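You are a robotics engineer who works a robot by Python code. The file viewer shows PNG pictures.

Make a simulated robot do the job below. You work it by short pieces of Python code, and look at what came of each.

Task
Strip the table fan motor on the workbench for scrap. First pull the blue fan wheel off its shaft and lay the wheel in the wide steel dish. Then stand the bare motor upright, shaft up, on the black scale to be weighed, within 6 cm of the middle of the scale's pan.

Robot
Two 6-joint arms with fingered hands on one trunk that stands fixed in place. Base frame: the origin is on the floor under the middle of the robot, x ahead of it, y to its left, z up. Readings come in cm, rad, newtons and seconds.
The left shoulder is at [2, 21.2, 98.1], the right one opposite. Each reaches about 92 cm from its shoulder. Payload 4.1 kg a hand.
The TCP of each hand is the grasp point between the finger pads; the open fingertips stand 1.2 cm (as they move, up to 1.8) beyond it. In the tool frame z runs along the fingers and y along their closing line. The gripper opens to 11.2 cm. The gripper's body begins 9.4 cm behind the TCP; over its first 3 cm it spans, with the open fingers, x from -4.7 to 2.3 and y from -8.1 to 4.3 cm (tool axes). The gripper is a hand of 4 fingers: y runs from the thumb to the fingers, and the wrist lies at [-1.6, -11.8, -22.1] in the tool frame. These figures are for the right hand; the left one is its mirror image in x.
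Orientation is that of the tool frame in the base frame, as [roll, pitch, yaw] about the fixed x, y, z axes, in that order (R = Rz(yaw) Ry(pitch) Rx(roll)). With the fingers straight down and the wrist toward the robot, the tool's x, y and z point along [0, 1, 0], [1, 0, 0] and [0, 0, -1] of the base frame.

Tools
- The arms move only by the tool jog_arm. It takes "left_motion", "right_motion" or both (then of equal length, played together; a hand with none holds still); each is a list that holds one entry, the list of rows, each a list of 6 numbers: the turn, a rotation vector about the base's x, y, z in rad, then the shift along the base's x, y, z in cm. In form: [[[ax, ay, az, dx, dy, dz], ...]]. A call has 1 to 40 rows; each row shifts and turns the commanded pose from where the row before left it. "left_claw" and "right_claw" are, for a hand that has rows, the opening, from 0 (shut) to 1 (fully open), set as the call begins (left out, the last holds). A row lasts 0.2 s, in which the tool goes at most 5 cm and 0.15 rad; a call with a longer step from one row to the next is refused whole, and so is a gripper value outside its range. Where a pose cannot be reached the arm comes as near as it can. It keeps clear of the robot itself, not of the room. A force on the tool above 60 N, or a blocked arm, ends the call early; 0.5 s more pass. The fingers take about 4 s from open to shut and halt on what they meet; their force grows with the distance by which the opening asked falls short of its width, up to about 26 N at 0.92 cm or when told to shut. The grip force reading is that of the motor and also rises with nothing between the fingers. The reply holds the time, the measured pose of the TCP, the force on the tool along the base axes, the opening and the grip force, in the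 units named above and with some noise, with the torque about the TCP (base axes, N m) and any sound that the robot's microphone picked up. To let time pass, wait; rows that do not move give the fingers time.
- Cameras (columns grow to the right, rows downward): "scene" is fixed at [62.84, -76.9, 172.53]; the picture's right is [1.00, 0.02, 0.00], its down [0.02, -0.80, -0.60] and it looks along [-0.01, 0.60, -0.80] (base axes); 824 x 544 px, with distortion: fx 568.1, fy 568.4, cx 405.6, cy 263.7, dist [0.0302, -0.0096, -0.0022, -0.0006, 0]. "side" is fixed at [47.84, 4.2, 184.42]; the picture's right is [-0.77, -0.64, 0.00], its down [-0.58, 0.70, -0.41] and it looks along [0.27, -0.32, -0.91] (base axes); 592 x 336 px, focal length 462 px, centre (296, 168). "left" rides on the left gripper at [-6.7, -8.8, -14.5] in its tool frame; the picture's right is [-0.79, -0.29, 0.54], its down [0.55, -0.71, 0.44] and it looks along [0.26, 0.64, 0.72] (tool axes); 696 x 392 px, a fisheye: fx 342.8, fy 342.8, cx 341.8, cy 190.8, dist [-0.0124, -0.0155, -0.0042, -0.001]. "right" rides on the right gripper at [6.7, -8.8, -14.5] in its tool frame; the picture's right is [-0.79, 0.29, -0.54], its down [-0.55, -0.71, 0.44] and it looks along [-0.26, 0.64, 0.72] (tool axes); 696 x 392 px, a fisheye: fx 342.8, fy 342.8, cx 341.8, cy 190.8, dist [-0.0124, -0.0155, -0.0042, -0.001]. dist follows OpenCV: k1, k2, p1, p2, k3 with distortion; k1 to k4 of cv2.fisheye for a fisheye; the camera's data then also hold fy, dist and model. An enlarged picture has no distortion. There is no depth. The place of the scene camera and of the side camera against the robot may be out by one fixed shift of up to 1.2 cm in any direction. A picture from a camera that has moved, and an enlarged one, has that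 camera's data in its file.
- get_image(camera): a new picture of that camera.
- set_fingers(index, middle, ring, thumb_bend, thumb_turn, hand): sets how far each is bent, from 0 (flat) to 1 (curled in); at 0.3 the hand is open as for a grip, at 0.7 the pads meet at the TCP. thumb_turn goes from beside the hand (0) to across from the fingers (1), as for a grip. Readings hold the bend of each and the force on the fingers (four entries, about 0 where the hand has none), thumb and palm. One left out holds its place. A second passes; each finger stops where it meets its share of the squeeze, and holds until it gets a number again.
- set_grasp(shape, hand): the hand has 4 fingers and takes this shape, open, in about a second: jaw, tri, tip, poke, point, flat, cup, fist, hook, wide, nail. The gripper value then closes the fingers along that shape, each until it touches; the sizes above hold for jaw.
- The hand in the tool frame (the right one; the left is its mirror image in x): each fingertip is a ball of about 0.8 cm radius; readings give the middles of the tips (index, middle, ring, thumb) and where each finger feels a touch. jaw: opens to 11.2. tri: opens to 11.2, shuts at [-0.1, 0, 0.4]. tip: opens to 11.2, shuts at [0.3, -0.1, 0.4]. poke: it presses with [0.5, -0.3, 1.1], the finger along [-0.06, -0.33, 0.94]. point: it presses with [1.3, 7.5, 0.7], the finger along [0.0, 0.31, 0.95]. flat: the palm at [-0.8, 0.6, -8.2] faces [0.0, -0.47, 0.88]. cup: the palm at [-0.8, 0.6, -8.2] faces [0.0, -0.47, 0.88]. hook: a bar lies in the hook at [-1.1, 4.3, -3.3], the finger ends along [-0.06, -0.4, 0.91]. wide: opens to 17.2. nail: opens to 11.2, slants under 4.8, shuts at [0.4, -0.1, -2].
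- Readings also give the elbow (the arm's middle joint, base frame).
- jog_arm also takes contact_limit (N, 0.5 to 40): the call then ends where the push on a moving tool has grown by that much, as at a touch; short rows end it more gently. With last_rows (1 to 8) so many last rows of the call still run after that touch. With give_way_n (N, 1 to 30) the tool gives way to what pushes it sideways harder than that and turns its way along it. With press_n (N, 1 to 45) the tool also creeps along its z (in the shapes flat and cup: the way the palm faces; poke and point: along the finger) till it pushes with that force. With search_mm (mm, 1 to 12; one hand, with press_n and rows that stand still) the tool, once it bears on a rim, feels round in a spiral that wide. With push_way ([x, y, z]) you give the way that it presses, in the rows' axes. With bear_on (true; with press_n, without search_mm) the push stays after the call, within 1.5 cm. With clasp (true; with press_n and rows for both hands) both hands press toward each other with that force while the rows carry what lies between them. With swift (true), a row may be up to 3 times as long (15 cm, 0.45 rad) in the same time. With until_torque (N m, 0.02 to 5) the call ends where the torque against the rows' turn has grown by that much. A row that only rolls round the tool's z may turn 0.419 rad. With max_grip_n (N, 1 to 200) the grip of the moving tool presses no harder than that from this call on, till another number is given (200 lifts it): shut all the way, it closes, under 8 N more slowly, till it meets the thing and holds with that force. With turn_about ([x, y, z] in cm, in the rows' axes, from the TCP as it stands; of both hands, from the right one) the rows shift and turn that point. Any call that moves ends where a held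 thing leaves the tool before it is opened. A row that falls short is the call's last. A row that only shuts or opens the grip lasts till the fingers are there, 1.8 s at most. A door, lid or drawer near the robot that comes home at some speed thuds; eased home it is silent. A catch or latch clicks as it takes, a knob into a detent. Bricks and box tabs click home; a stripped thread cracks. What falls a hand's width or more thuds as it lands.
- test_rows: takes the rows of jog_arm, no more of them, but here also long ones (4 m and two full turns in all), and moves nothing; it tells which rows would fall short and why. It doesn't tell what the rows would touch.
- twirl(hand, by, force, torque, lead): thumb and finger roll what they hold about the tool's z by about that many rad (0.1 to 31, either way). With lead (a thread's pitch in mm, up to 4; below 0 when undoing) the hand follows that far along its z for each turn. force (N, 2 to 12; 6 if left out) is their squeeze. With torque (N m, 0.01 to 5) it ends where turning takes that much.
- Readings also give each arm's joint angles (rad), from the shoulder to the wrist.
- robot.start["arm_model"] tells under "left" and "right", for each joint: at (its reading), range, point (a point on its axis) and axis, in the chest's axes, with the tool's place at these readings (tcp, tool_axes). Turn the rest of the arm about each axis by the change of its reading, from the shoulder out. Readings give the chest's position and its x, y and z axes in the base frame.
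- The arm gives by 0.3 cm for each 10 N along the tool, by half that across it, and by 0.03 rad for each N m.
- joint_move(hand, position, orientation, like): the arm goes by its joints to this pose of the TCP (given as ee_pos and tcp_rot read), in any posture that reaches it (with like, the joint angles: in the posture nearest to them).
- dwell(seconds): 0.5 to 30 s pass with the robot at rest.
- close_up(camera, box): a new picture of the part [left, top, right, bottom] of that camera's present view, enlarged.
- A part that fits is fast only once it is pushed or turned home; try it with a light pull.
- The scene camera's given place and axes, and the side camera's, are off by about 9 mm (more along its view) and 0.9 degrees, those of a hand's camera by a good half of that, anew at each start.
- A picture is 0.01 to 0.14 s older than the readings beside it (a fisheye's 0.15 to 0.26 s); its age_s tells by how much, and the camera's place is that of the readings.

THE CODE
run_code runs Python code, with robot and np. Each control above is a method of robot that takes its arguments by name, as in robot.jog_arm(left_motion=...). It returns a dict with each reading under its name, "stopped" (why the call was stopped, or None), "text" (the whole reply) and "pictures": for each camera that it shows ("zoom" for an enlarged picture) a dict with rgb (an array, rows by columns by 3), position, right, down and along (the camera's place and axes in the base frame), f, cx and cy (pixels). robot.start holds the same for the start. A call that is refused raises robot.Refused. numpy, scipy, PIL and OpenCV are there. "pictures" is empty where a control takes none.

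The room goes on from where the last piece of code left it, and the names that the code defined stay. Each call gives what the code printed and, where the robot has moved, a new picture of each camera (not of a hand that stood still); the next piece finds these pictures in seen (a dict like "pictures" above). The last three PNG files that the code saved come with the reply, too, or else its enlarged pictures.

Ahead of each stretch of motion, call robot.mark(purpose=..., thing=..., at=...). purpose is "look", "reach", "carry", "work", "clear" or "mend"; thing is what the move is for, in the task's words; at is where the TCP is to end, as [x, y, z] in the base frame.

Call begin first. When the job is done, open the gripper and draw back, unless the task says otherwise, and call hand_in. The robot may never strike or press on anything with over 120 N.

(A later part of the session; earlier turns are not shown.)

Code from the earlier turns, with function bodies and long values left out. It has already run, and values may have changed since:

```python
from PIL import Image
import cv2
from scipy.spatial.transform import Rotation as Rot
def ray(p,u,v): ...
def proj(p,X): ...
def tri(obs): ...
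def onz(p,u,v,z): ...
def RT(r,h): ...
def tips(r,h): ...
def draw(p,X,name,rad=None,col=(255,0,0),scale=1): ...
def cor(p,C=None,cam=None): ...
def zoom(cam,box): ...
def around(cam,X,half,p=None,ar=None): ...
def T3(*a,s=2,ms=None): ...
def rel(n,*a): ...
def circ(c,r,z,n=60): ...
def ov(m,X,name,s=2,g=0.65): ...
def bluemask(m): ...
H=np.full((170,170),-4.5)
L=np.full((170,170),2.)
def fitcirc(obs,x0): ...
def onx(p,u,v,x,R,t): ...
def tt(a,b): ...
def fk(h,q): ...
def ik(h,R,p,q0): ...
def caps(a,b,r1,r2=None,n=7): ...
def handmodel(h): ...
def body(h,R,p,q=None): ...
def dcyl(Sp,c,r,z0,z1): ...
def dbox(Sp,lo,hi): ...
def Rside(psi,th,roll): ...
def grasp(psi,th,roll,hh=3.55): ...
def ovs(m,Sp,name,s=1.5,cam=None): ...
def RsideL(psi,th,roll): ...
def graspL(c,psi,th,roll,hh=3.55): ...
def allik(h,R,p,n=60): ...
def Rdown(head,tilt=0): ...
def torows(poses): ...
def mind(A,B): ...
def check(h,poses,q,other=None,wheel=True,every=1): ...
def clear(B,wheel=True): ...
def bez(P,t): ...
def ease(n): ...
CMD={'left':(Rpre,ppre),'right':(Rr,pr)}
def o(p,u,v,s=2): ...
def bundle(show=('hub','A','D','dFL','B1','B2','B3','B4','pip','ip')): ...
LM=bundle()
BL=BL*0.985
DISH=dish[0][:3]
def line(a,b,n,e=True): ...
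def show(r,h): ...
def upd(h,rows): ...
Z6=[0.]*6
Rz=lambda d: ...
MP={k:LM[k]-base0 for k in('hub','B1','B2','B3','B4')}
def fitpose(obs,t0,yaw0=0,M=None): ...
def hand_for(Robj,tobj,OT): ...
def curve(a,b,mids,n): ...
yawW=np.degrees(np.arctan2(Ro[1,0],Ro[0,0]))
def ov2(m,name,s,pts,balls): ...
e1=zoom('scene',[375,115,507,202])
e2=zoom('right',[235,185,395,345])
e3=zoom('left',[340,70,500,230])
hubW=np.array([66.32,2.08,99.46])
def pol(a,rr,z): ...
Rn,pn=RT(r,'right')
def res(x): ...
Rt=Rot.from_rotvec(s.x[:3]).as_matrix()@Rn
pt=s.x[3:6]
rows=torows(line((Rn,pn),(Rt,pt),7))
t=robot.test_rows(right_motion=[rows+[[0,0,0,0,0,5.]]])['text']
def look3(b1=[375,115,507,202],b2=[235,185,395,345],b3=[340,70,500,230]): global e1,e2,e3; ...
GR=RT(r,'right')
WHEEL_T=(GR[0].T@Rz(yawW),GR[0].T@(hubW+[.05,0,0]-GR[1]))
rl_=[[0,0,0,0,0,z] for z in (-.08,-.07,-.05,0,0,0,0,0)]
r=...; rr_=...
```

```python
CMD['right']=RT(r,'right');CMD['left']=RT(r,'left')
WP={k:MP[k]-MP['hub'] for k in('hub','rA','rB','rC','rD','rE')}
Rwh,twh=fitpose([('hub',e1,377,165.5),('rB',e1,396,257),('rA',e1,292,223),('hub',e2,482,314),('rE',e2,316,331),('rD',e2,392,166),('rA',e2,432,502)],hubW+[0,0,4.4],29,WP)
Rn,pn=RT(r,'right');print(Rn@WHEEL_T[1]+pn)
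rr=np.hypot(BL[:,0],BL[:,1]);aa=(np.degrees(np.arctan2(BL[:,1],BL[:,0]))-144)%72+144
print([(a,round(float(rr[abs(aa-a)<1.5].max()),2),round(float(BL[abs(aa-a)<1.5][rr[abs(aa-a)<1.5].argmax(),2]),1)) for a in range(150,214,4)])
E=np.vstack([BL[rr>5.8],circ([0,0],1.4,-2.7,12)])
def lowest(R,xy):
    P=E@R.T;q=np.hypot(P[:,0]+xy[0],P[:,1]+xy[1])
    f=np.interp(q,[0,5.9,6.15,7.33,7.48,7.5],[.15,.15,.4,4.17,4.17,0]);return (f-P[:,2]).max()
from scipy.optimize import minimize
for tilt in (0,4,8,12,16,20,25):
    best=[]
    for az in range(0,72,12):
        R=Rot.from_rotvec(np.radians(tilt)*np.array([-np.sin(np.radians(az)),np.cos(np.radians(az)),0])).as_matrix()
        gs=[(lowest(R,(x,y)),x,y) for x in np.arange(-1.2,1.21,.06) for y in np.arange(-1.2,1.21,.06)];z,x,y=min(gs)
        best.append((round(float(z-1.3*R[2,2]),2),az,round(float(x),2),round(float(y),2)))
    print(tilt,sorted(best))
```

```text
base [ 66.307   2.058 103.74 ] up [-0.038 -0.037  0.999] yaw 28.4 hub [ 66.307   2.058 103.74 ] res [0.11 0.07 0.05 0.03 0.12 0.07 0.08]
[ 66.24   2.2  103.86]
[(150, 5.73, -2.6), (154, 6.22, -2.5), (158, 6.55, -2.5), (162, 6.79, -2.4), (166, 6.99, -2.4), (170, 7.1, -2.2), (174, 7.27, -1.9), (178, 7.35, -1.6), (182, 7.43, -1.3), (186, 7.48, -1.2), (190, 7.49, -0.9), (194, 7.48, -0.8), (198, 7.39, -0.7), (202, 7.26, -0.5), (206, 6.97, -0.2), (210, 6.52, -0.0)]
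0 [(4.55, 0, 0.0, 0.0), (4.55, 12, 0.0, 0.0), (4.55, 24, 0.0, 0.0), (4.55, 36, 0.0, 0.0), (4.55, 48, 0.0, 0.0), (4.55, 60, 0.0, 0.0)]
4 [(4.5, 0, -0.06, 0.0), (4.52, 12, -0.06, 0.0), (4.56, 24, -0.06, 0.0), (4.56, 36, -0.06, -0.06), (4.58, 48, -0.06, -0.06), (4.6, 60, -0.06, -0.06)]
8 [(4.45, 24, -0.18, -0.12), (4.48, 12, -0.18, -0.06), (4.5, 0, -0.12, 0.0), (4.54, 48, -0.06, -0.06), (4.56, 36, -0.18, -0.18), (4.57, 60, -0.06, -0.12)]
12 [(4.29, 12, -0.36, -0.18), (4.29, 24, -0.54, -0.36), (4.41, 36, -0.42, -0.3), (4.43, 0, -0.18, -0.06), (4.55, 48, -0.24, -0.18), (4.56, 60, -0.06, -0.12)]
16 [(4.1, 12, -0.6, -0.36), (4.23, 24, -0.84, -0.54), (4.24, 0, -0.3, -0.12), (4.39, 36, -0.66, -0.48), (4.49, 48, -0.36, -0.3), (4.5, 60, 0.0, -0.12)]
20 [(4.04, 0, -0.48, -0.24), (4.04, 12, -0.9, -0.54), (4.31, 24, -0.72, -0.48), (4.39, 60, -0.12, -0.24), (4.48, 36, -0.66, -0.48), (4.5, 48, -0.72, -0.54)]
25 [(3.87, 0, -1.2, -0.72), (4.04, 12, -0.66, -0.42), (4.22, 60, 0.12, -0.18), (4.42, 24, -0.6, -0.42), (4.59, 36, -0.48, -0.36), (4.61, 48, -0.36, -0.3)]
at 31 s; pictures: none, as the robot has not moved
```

```python
Rwh2=Rot.from_rotvec(0.8*Rot.from_matrix(Rwh@Rz(-28.4)).as_rotvec()).as_matrix()@Rz(28.4)
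WHEEL_T=(Rn.T@Rwh2,Rn.T@(twh+[0,.05,0]-pn))
Rd,pd=hand_for(Rz(28.4),DISH+[0,0,3.6],WHEEL_T)
P=curve((Rn,pn),(Rd,pd),[pn+[.5,-9,0.5],pd+[0,3,6]],15)
A=body('left',*CMD['left'],r['left_joint angles']);_=check('right',P,np.array(r['right_joint angles']),A,False,3)
robot.mark(purpose='carry',thing='blue fan wheel',at=[float(x) for x in pd-[0,0,2.2]])
rows=torows(P);r=robot.jog_arm(right_motion=[rows]);upd('right',rows);show(r,'right');print(pd)
e1=zoom('scene',[370,240,522,345]);e2=zoom('right',[150,120,440,392]);e3=zoom('side',[233,158,373,244])
for i,m in enumerate((e1,e2,e3)): Image.fromarray(m['rgb']).resize((m['rgb'].shape[1]*2,m['rgb'].shape[0]*2),Image.BICUBIC).point(lambda x:255*(x/255)**0.7).save('abc'[i]+'.png')
```

```text
0 [ 66.2   2.5 103.7] [-0.65  0.93  1.06 -0.98  1.    0.79] 0.0 {} (2.8, 'fore', 'fore')
3 [ 66.4  -1.1 103.7] [-0.6   0.86  1.16 -1.    0.95  0.79] 0.0 {} (5.2, 'fore', 'fore')
6 [ 67.   -8.1 103. ] [-0.49  0.76  1.31 -1.03  0.86  0.76] 0.0 {} (8.9, 'thumb', 'cam')
9 [ 67.7 -15.6 100.9] [-0.36  0.69  1.42 -1.08  0.74  0.73] 0.0 {} (9.3, 'cam', 'cam')
12 [ 68.1 -20.5  97.9] [-0.25  0.67  1.5  -1.15  0.65  0.75] 0.0 {'dish': (4.2, 'index')} (9.2, 'cam', 'cam')
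15 [ 68.1 -22.1  95.8] [-0.2   0.68  1.55 -1.22  0.59  0.8 ] 0.0 {'dish': (2.0, 'index')} (8.8, 'cam', 'cam')
t 35.0 stopped None
right_ee_pos: [68.14, -22.11, 95.79]
right_tcp_rot: [3.124, 0.295, 1.694]
right_force: [0.4, -0.1, 0.0]
right_torque: [0.0, -0.01, -0.02]
right_grip_width: 2.22
right_finger_force: 21.7
right_shape: tri
right_bend: [0.63, 0.63, 1.0, 0.61, 1.0]
right_finger forces: [7.5, 12.2, 0.0, 0.1, 18.7, 0.1]
right_fingertips: [[0.79, 1.72, 0.41], [-1.13, 1.89, 0.4], [-2.8, -2.42, -6.23], [0.1, -1.77, 0.15]]
right_touch: [[0.42, 1.41, 0.4], [-0.77, 1.33, 0.44], -, [0.06, -1.3, 0.3]]
right_joint angles: [-0.201, 0.674, 0.0, 1.553, -1.227, 0.585, 0.806]
right_elbow: [27.46, -25.4, 124.89]
right joints allow a turn about the tool's z of: [1.571, -0.175]
[ 68.121 -22.075  95.761]
at 35 s; pictures: scene, right, side, a.png, b.png, c.png
```

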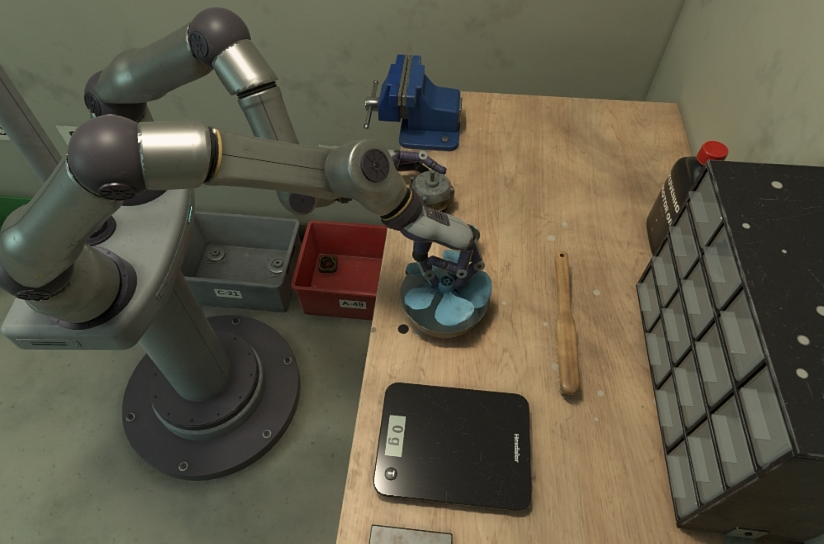

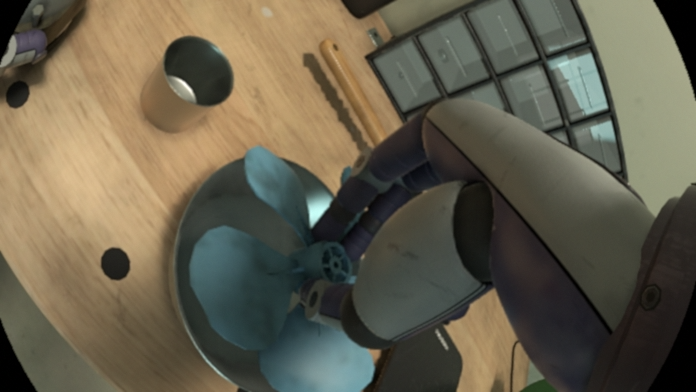

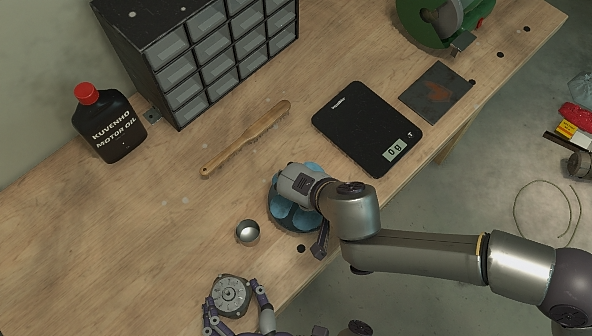

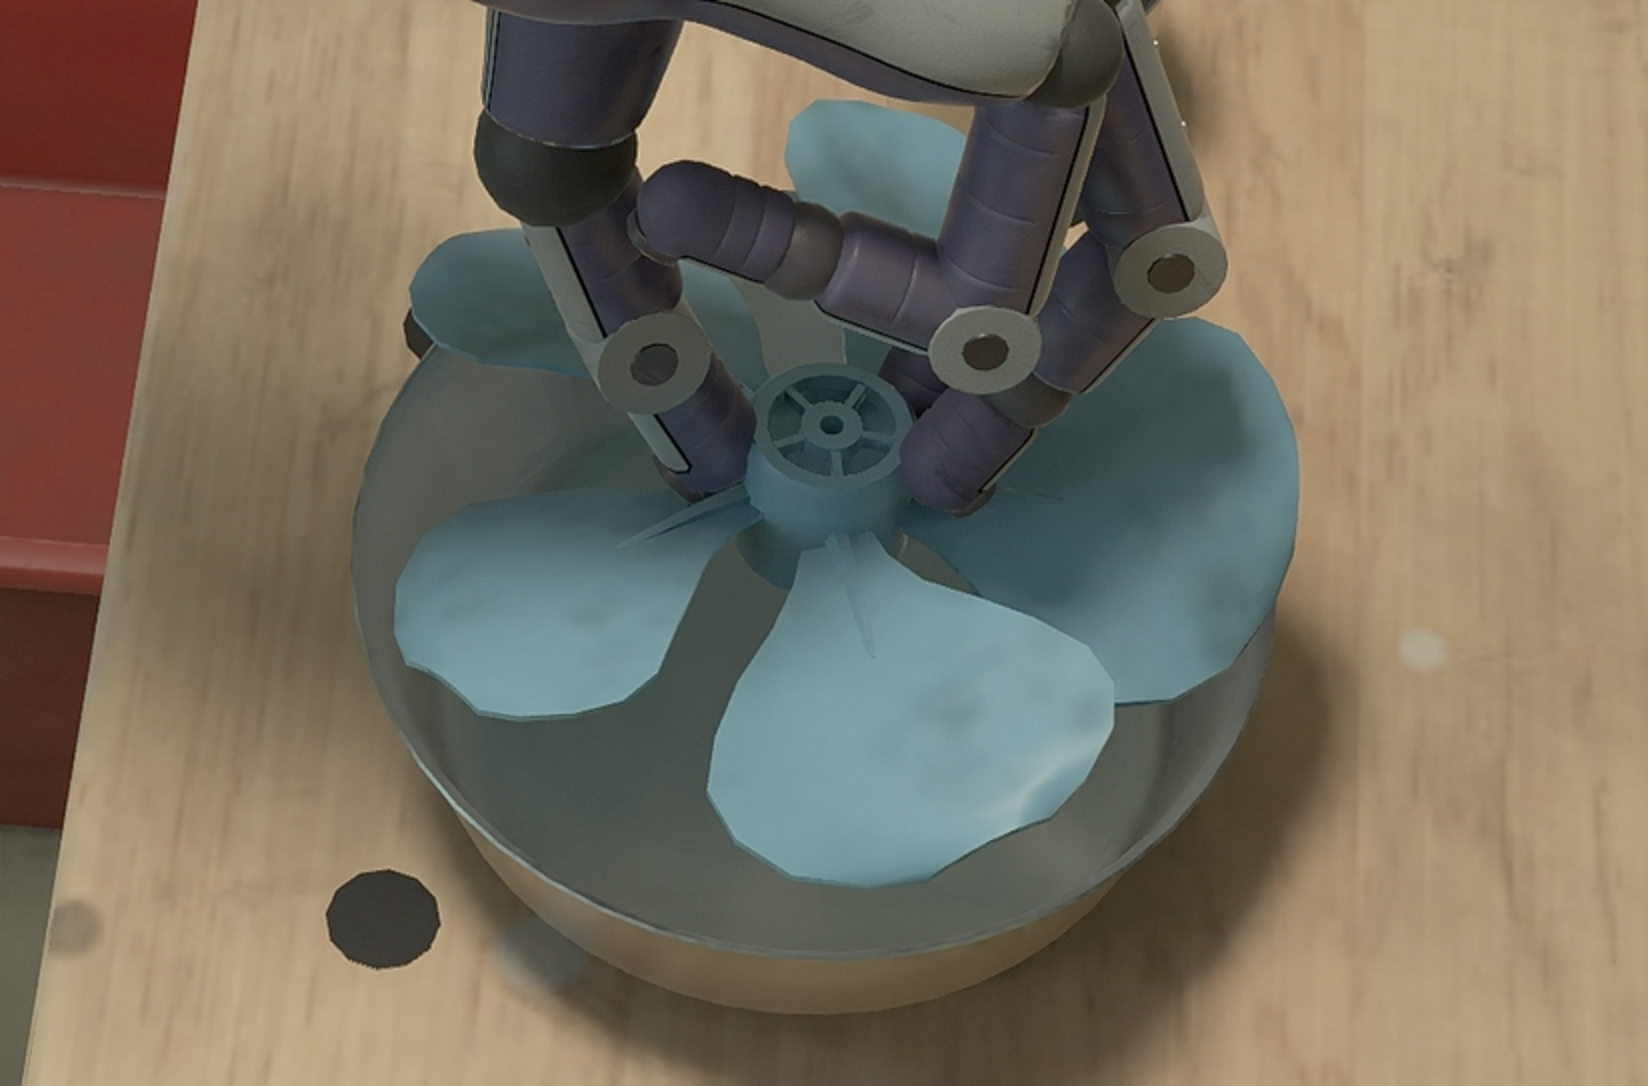

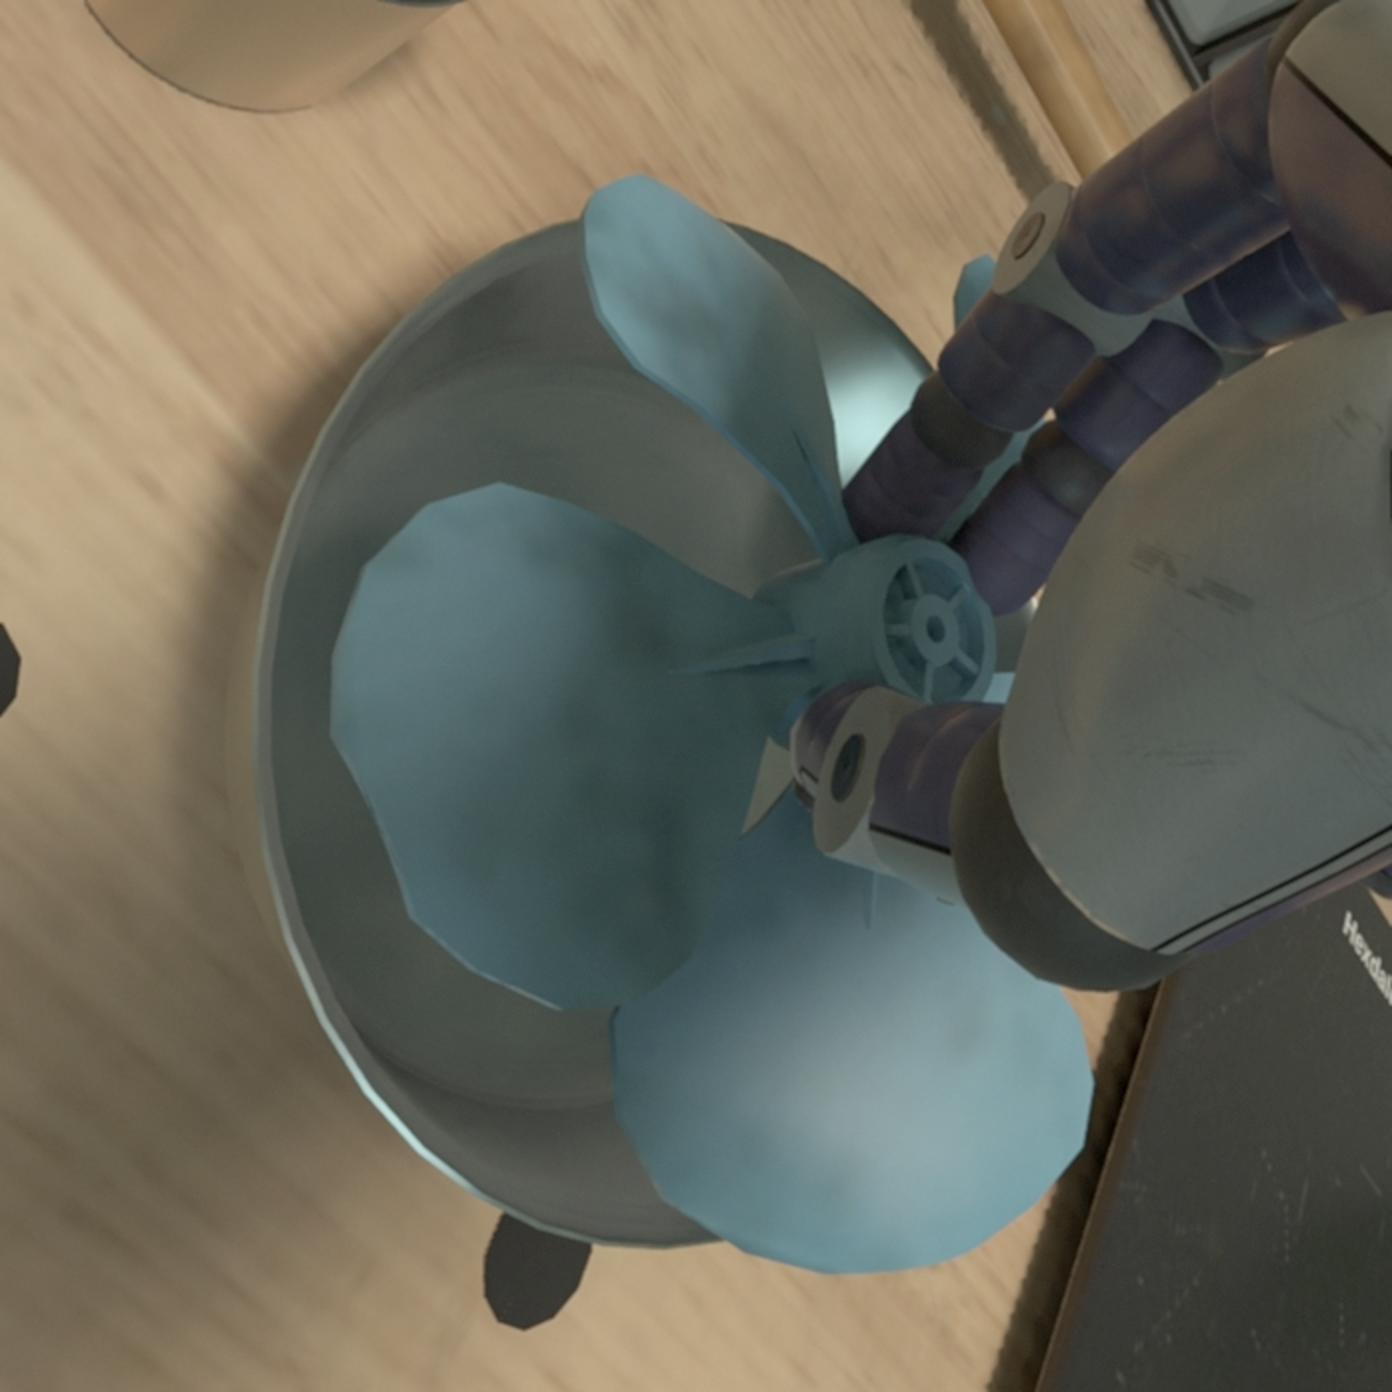

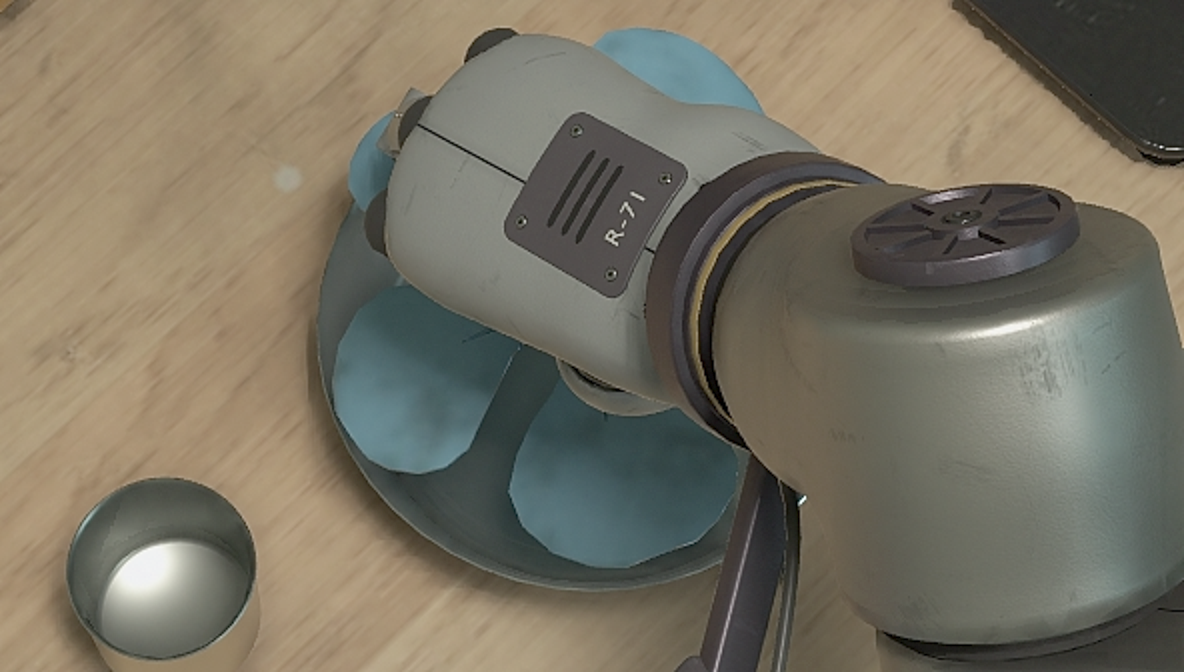

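```python
WP['eA1']=T3((215,418),(898,875),(497,743))[0]-LM['hub'];WP['eA2']=T3((248,472),(960,703),(667,767))[0]-LM['hub']
WP['eB1']=Rz(72)@WP['eA1'];WP['eE1']=Rz(-72)@WP['eA1'];WP['eE2']=Rz(-72)@WP['eA2']
Rwh,twh=fitpose([('hub',*o(e1,830,424)),('rB',*o(e1,874,657)),('rA',*o(e1,616,547)),('rC',*o(e1,1066,497)),('eA1',*o(e1,406,662)),('eB1',*o(e1,929,878)),
 ('hub',*o(e2,936,627)),('rE',*o(e2,668,671)),('rD',*o(e2,793,428)),('rA',*o(e2,868,930)),('eE1',*o(e2,331,735)),('eE2',*o(e2,413,916)),('rD',*o(e3,461,343)),('rE',*o(e3,607,424))],DISH+[0,0,3.6],29,WP)
dd=fitcirc([o(e1,352,545),o(e1,400,388),o(e1,450,800),o(e1,830,955),o(e1,1130,858),o(e1,1275,630),o(e2,255,700),o(e2,330,415),o(e2,560,224),o(e2,800,256),o(e2,370,1100),o(e2,640,1247),o(e3,317,320),o(e3,590,590),o(e3,400,513)],[68,-22,92,7.5]);print(dd)
Rn,pn=RT(r,'right');print(Rn@WHEEL_T[1]+pn)
```

```text
base [ 68.252 -22.44   95.92 ] up [0.021 0.092 0.996] yaw 28.1 hub [ 68.252 -22.44   95.92 ] res [0.05 0.05 0.05 0.15 0.06 0.04 0.06 0.03 0.42 0.12 0.02 0.07 0.17 0.16]
(array([ 68.111, -22.457,  92.191,   7.425]), np.float64(0.15920677959807783))
[ 68.24  -22.48   95.877]
at 35 s; pictures: none, as the robot has not moved
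```

```python
Rwh,twh=fitpose([('hub',*o(e1,830,424)),('rB',*o(e1,874,657)),('rA',*o(e1,616,547)),('eA1',*o(e1,406,662)),('eA2',*o(e1,477,712)),('eB1',*o(e1,929,878)),
 ('hub',*o(e2,936,627)),('rE',*o(e2,668,671)),('rA',*o(e2,868,930)),('eE1',*o(e2,331,735)),('eE2',*o(e2,413,916)),('rD',*o(e3,461,343)),('rE',*o(e3,607,424))],DISH+[0,0,3.6],29,WP)
Mk=(H>-4.4).astype(np.uint8);edge=Mk-cv2.erode(Mk,np.ones((3,3)));ii,jj=np.where(edge>0)
OUT=np.stack([(169-ii)/10-8.5,(169-jj)/10-8.5,(H[ii,jj]+L[ii,jj])/2],1)[::4]*0.985
X=np.vstack([OUT@Rwh.T+twh,circ(dd[0],dd[0][3],dd[0][2])])
ov(e1,X,'a.png',1.5);ov(e2,X,'b.png',1.5);ov(e3,X,'c.png',2)
```

```text
base [ 68.261 -22.379  95.896] up [0.038 0.061 0.997] yaw 28.5 hub [ 68.261 -22.379  95.896] res [0.02 0.04 0.02 0.03 0.03 0.01 0.1  0.06 0.12 0.04 0.03 0.11 0.11]
at 35 s; pictures: a.png, b.png, c.png
```

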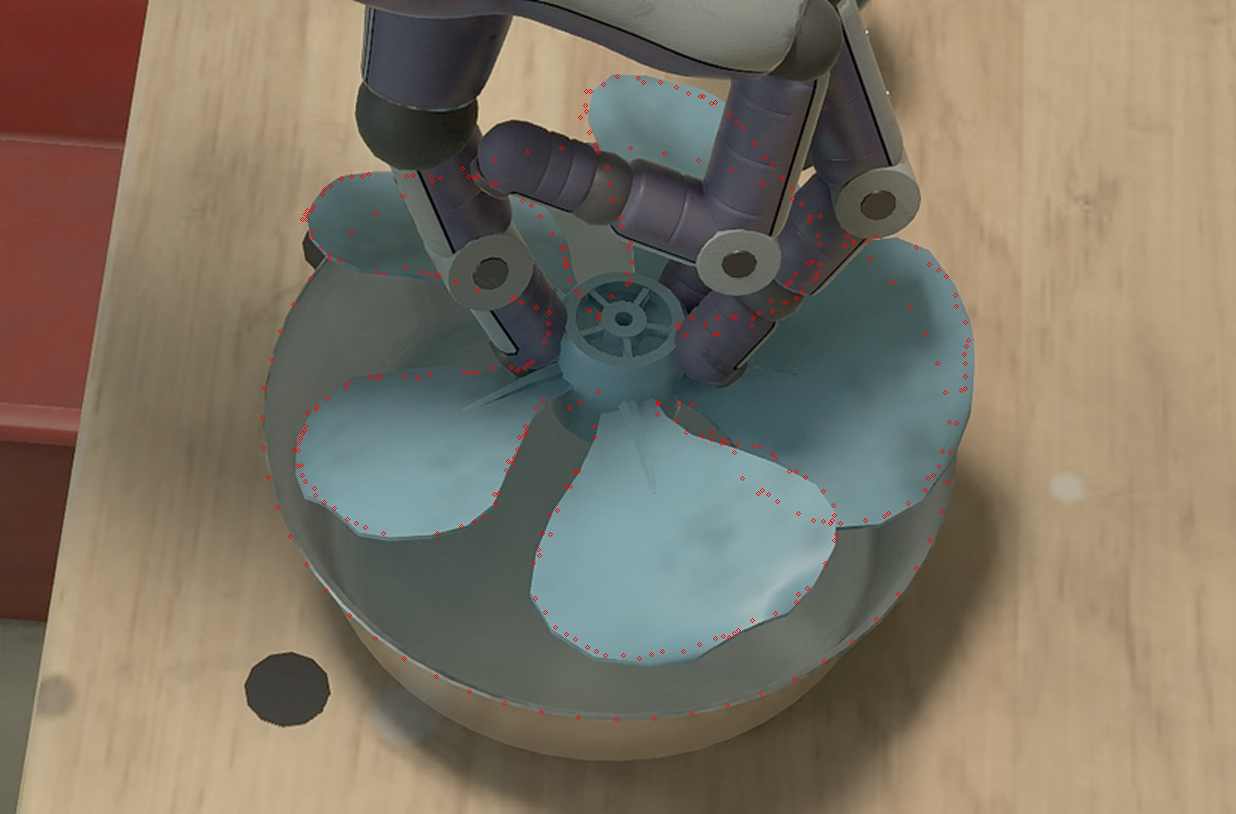

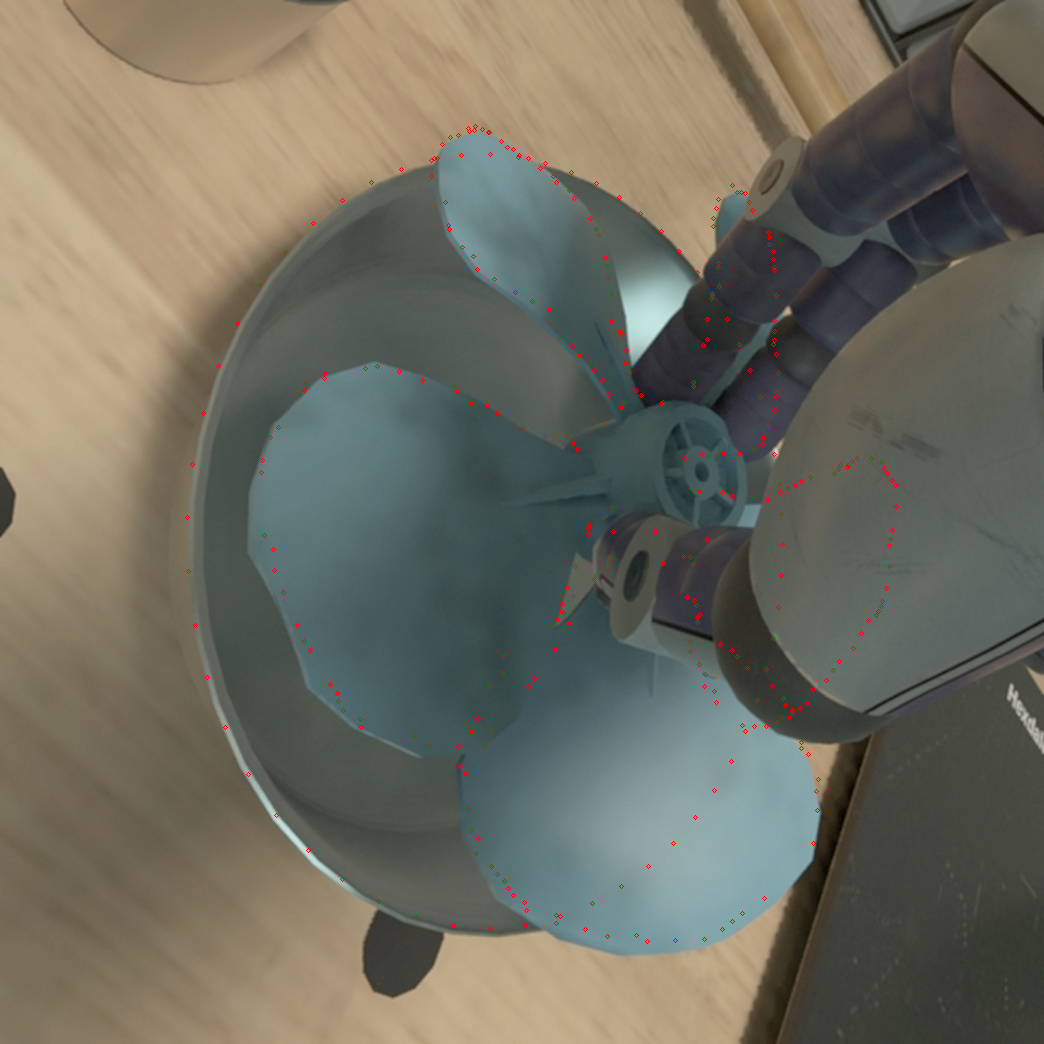

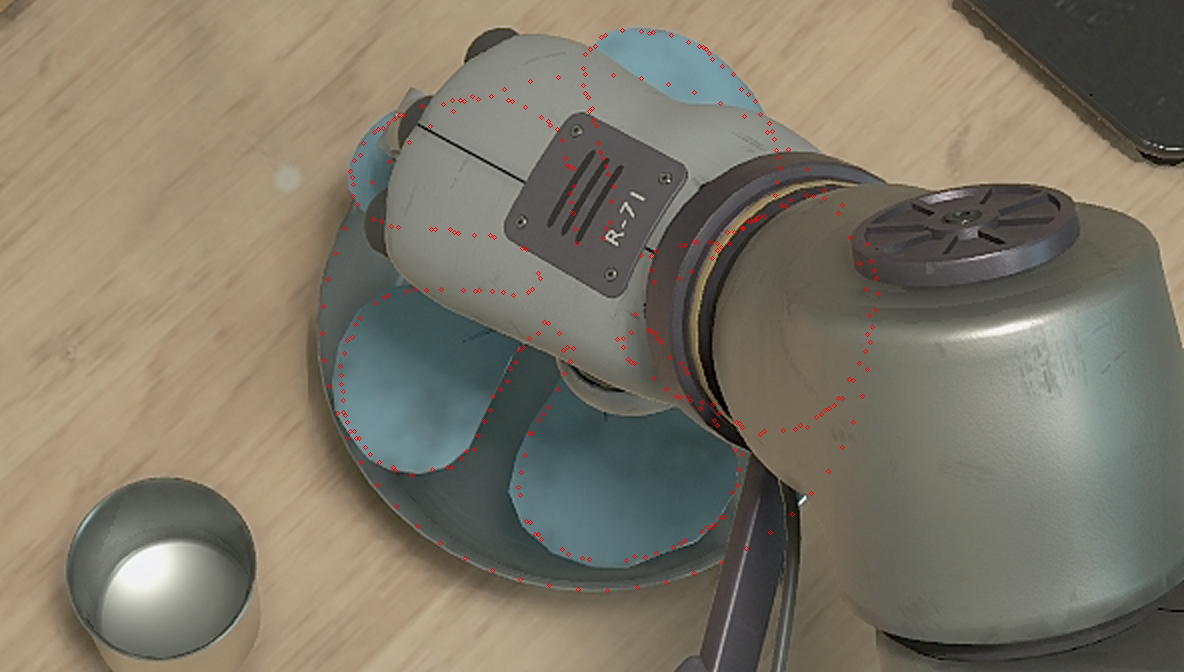

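```python
WHEEL_T=(Rn.T@Rwh,Rn.T@(twh-pn))
Rd,pd=hand_for(Rz(28.5),[68.19,-22.45,94.45],WHEEL_T)
rows=torows(line((Rn,pn),(Rd,pd),5,False))+[[0,0,0,0,0,-.15]]*24
r=robot.jog_arm(right_motion=[rows],contact_limit=2.2);show(r,'right')
Rn,pn=RT(r,'right');CMD['right']=(Rn,pn);print(Rn@WHEEL_T[1]+pn)
def lookdish():
    global e1,e2,e3
    e1=zoom('scene',[370,245,522,350]);e2=zoom('right',[150,120,440,392]);e3=zoom('side',[233,158,373,244])
    for i,m in enumerate((e1,e2,e3)): Image.fromarray(m['rgb']).resize((m['rgb'].shape[1]*2,m['rgb'].shape[0]*2),Image.BICUBIC).point(lambda x:255*(x/255)**0.7).save('abc'[i]+'.png')
lookdish()
```

```text
t 36.8 stopped stopped in row 6 (right hand): the force on the tool changed by as much as was asked; the commanded pose now lies on the row's line, as far along as the tool got
right_ee_pos: [68.15, -22.18, 94.5]
right_tcp_rot: [3.089, 0.244, 1.685]
right_force: [-1.2, -1.0, 0.8]
right_torque: [0.01, 0.0, 0.04]
right_grip_width: 2.1
right_finger_force: 22.9
right_shape: tri
right_bend: [0.63, 0.63, 1.0, 0.62, 1.0]
right_finger forces: [8.4, 12.2, 0.0, 0.0, 20.0, 0.1]
right_fingertips: [[0.79, 1.72, 0.41], [-1.13, 1.89, 0.4], [-2.8, -2.42, -6.23], [0.1, -1.77, 0.15]]
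right_touch: [[0.52, 1.29, 0.52], [-0.78, 1.4, 0.4], -, [-0.03, -1.31, 0.35]]
right_joint angles: [-0.161, 0.66, 0.0, 1.625, -1.333, 0.494, 0.939]
right_elbow: [27.37, -26.57, 124.92]
right joints allow a turn about the tool's z of: [1.571, 0.0]
stopped in row 6 (right hand): the force on the tool changed by as much as was asked; the commanded pose now lies on the row's line, as far along as the tool got
[ 68.268 -22.454  94.594]
at 37 s; pictures: scene, right, side, a.png, b.png, c.png
```

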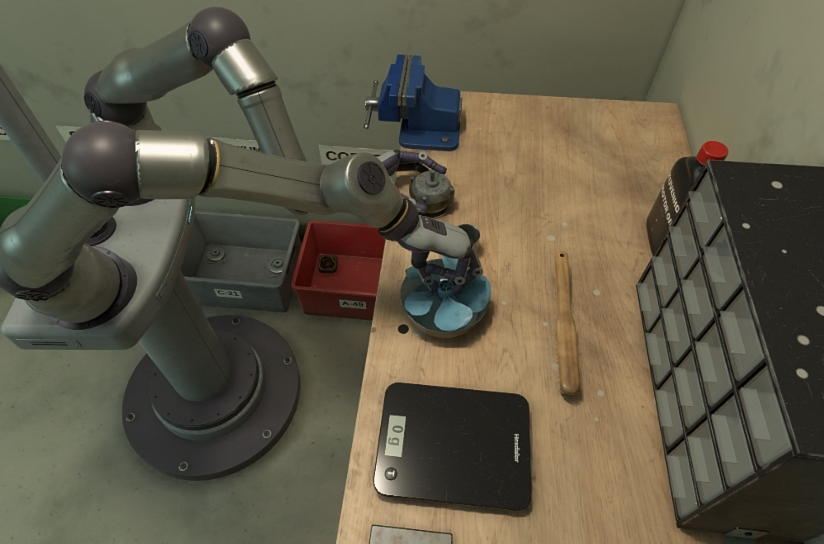

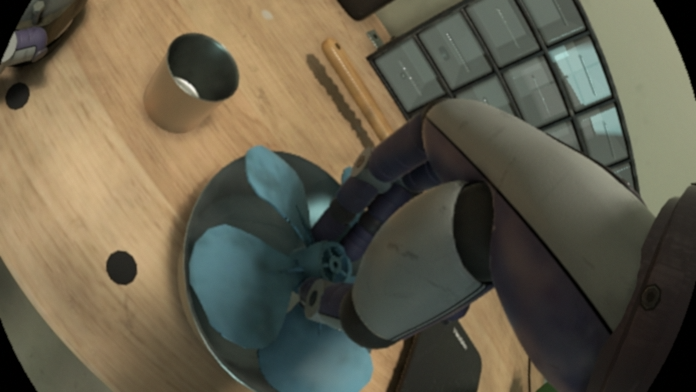

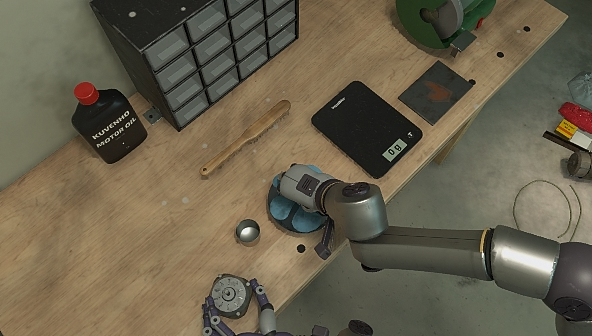

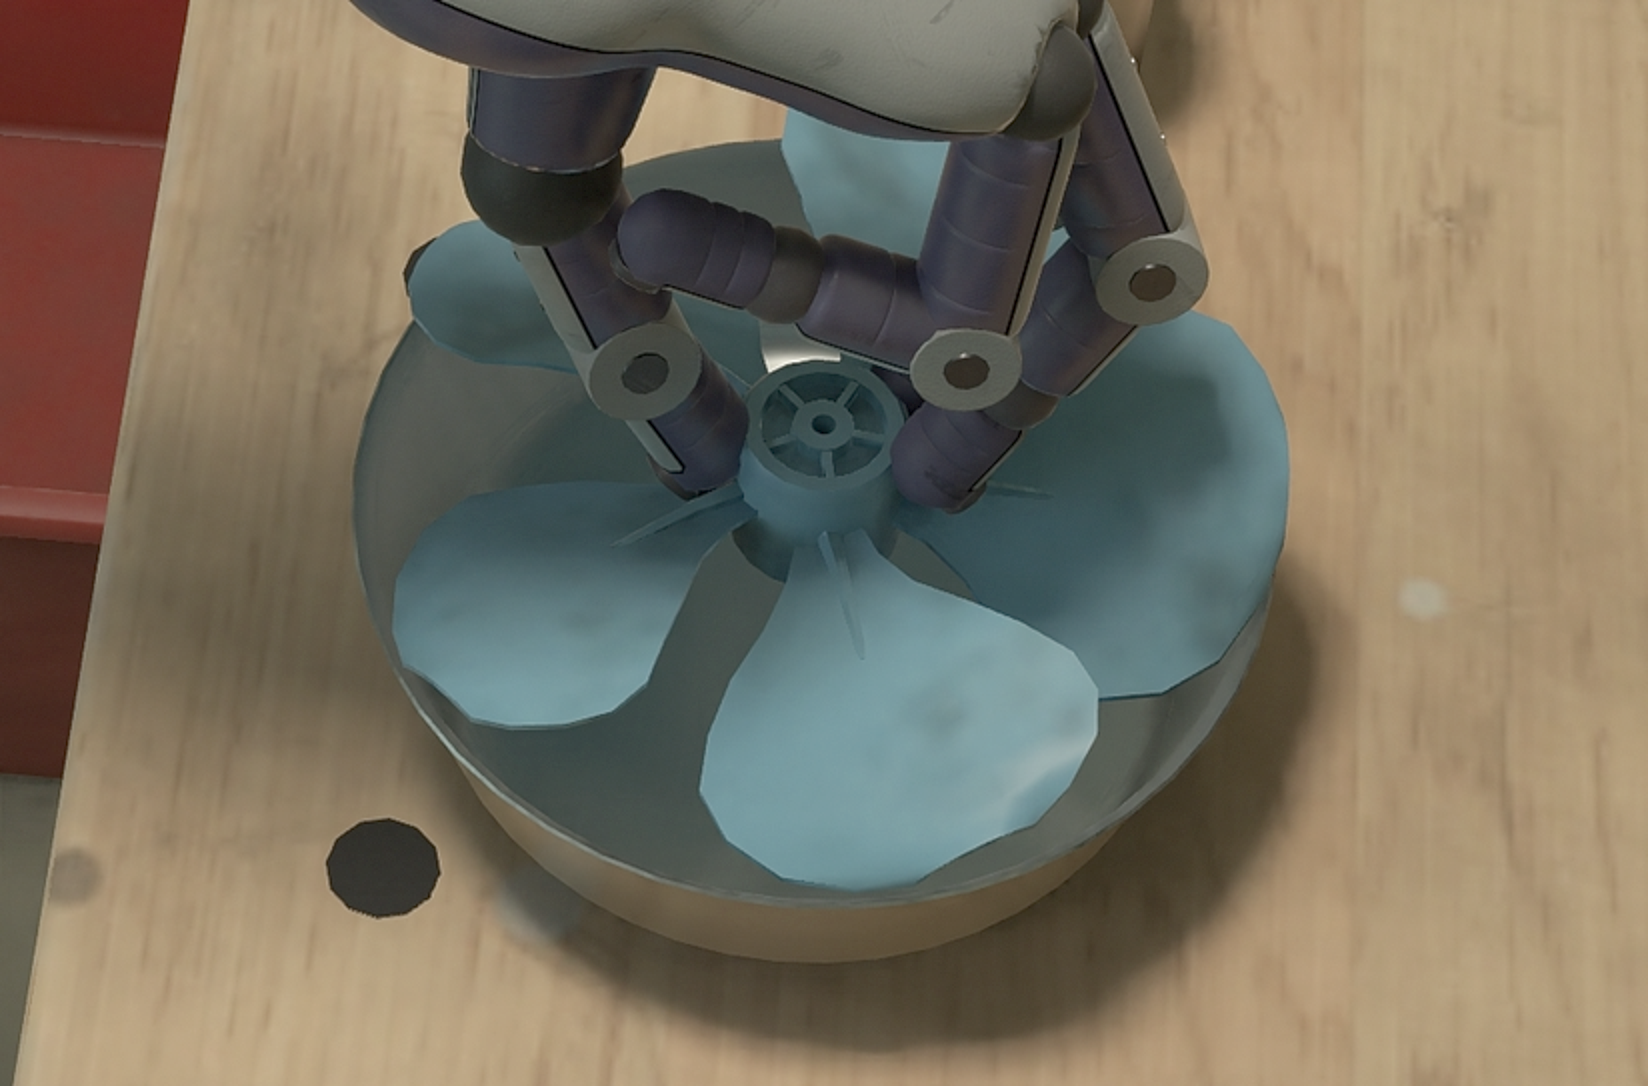

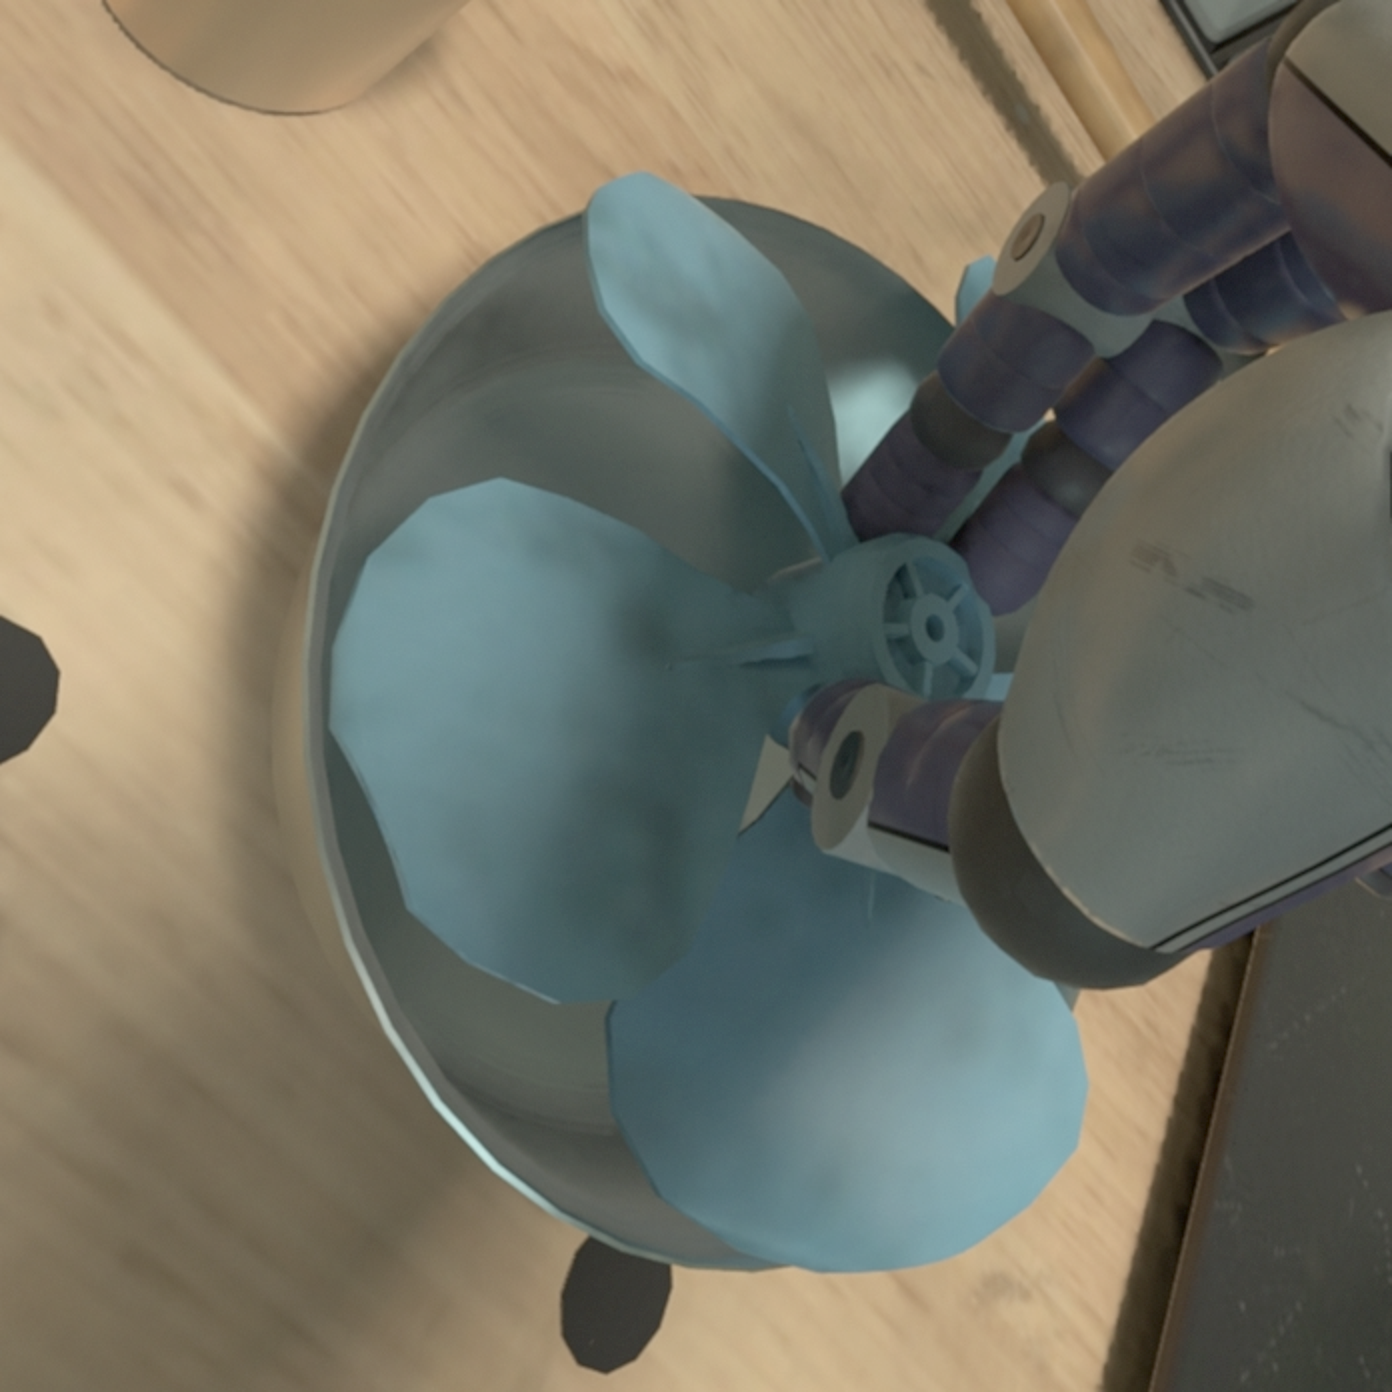

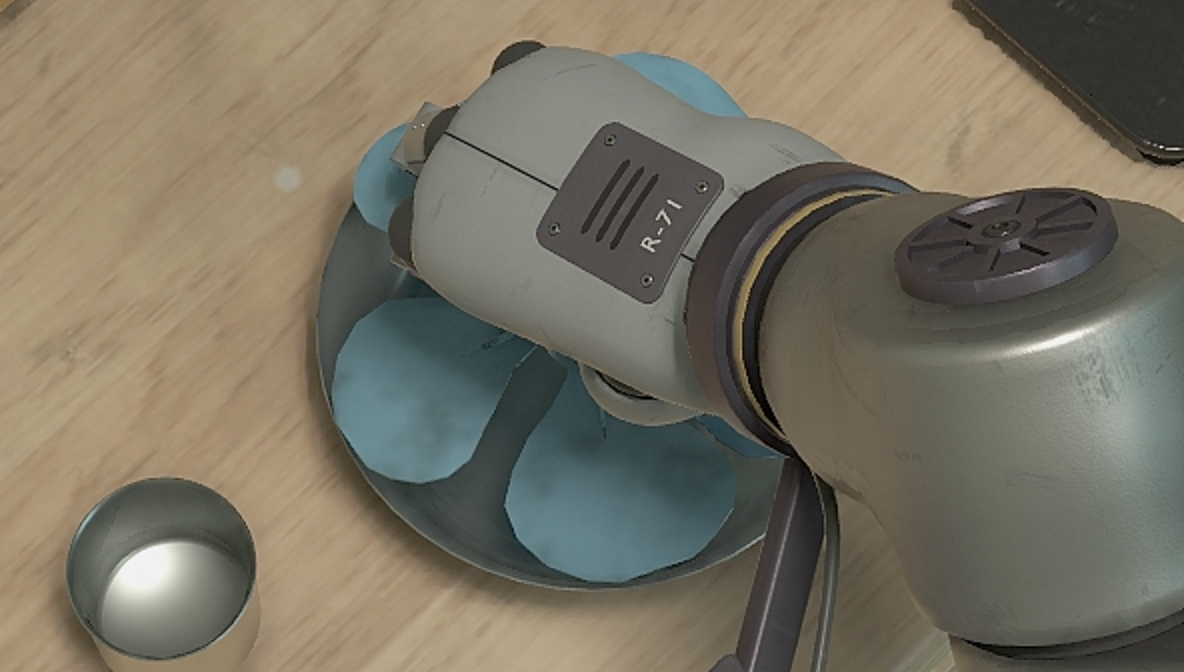

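```python
ii,jj=np.where(edge>0)
OUTF=np.stack([(169-ii)/10-8.5,(169-jj)/10-8.5,(H[ii,jj]+L[ii,jj])/2],1)*0.995
E=np.vstack([OUTF[np.hypot(OUTF[:,0],OUTF[:,1])>4.5],(BL/0.985*0.995)[rr>6.0][::5],circ([0,0],1.4,-2.7,12)])-[0,0,-1.35]
def Rtilt(az,tilt): return Rot.from_rotvec(np.radians(tilt)*np.array([-np.sin(np.radians(az)),np.cos(np.radians(az)),0])).as_matrix()
gx,gy=np.meshgrid(np.arange(-3.0,3.01,.08),np.arange(-3.0,3.01,.08));G=np.stack([gx.ravel(),gy.ravel()],1).astype(np.float32)
def heights(R,G,rin=7.28):
    P=(E@R.T).astype(np.float32);q=np.hypot(P[None,:,0]+G[:,:1],P[None,:,1]+G[:,1:])
    f=np.interp(q,[0,rin-1.4,rin-1.18,rin,7.48,7.5],[.2,.2,.4,4.17,4.17,0]);return (f-P[None,:,2]).max(1)
import time
for rin in (7.28,7.1):
  for tilt in (0,10,15,20,25,30,35,40):
    best=[]
    for az in (range(-24,37,6) if tilt else [0]):
        R=Rtilt(az,tilt);c=np.radians(az)
        G2=G[(np.abs(-G[:,0]*np.sin(c)+G[:,1]*np.cos(c)+.4)<.8)&((G[:,0]*np.cos(c)+G[:,1]*np.sin(c))<0.5)]
        z=heights(R,G2,rin);i=z.argmin();best.append((round(float(z[i]),2),az,G2[i].round(2).tolist(),round(float(z[i]+(E@R.T)[:,2].min()),1)))
    print(rin,tilt,[(a,b,np.round(c,2).tolist(),d) for a,b,c,d in sorted(best)[:4]])
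```

```text
7.28 0 [(4.91, 0, [0.04, -0.04], 3.6)]
7.28 10 [(4.45, 12, [-0.76, -0.36], 2.2), (4.46, 18, [-0.84, -0.44], 2.2), (4.5, 24, [-0.92, -0.52], 2.2), (4.51, 6, [-0.76, -0.28], 2.2)]
7.28 15 [(4.24, 6, [-1.48, -0.68], 1.4), (4.28, 0, [-1.48, -0.68], 1.5), (4.32, 12, [-1.24, -0.6], 1.5), (4.39, -6, [-1.48, -0.68], 1.7)]
7.28 20 [(4.05, -6, [-1.48, -0.6], 0.9), (4.1, 0, [-1.48, -0.6], 0.8), (4.2, 6, [-1.24, -0.52], 0.9), (4.23, -12, [-1.96, -0.6], 1.1)]
7.28 25 [(3.86, -6, [-1.72, -0.6], 0.2), (4.0, 0, [-1.24, -0.44], 0.3), (4.07, -12, [-2.12, -0.76], 0.5), (4.22, 6, [-1.32, -0.52], 0.4)]
7.28 30 [(4.27, -6, [-2.68, -0.92], 0.2), (4.31, -12, [-2.12, -0.76], 0.4), (4.38, 0, [-2.36, -0.84], 0.2), (4.49, 6, [-1.96, -0.76], 0.2)]
7.28 35 [(4.51, -12, [-1.48, 0.2], 0.2), (4.67, -6, [-2.68, -0.92], 0.2), (4.7, -18, [-2.12, 0.76], 0.3), (4.8, 0, [-3.0, -0.92], 0.2)]
7.28 40 [(4.86, -12, [-1.4, -0.92], 0.2), (4.98, -18, [-1.48, 0.44], 0.2), (5.04, -6, [-1.96, -1.0], 0.2), (5.16, -24, [-1.0, 0.44], 0.2)]
7.1 0 [(5.16, 0, [-0.04, -0.04], 3.8)]
7.1 10 [(4.65, 6, [-1.32, -0.6], 2.4), (4.68, 0, [-1.48, -0.6], 2.4), (4.74, 12, [-1.4, -0.68], 2.5), (4.75, -6, [-1.96, -0.84], 2.5)]
7.1 15 [(4.48, -6, [-1.56, -0.6], 1.8), (4.54, -12, [-2.04, -0.76], 1.9), (4.58, 0, [-1.48, -0.6], 1.8), (4.66, -18, [-2.2, -0.52], 2.1)]
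7.1 20 [(4.26, -12, [-1.96, -0.68], 1.2), (4.38, -6, [-1.48, -0.52], 1.2), (4.41, -18, [-1.96, -0.6], 1.4), (4.58, 0, [-1.56, -0.6], 1.3)]
7.1 25 [(4.11, -12, [-2.12, -0.68], 0.6), (4.33, -6, [-1.32, -0.44], 0.7), (4.36, -18, [-2.28, -0.52], 0.9), (4.55, 0, [-1.24, -0.44], 0.8)]
7.1 30 [(4.27, -6, [-1.96, -0.6], 0.2), (4.32, -12, [-2.52, -0.6], 0.4), (4.52, 0, [-1.48, -0.52], 0.3), (4.64, -18, [-1.48, -0.76], 0.7)]
7.1 35 [(4.52, -12, [-1.64, 0.2], 0.2), (4.67, -6, [-3.0, -0.76], 0.2), (4.8, 0, [-2.44, -0.76], 0.2), (4.93, -18, [-1.8, 0.44], 0.6)]
7.1 40 [(4.86, -12, [-1.8, -0.84], 0.2), (5.04, -6, [-3.0, -0.84], 0.2), (5.11, -18, [-1.96, 0.52], 0.3), (5.19, 0, [-2.92, -0.84], 0.2)]
at 37 s; pictures: none, as the robot has not moved
```

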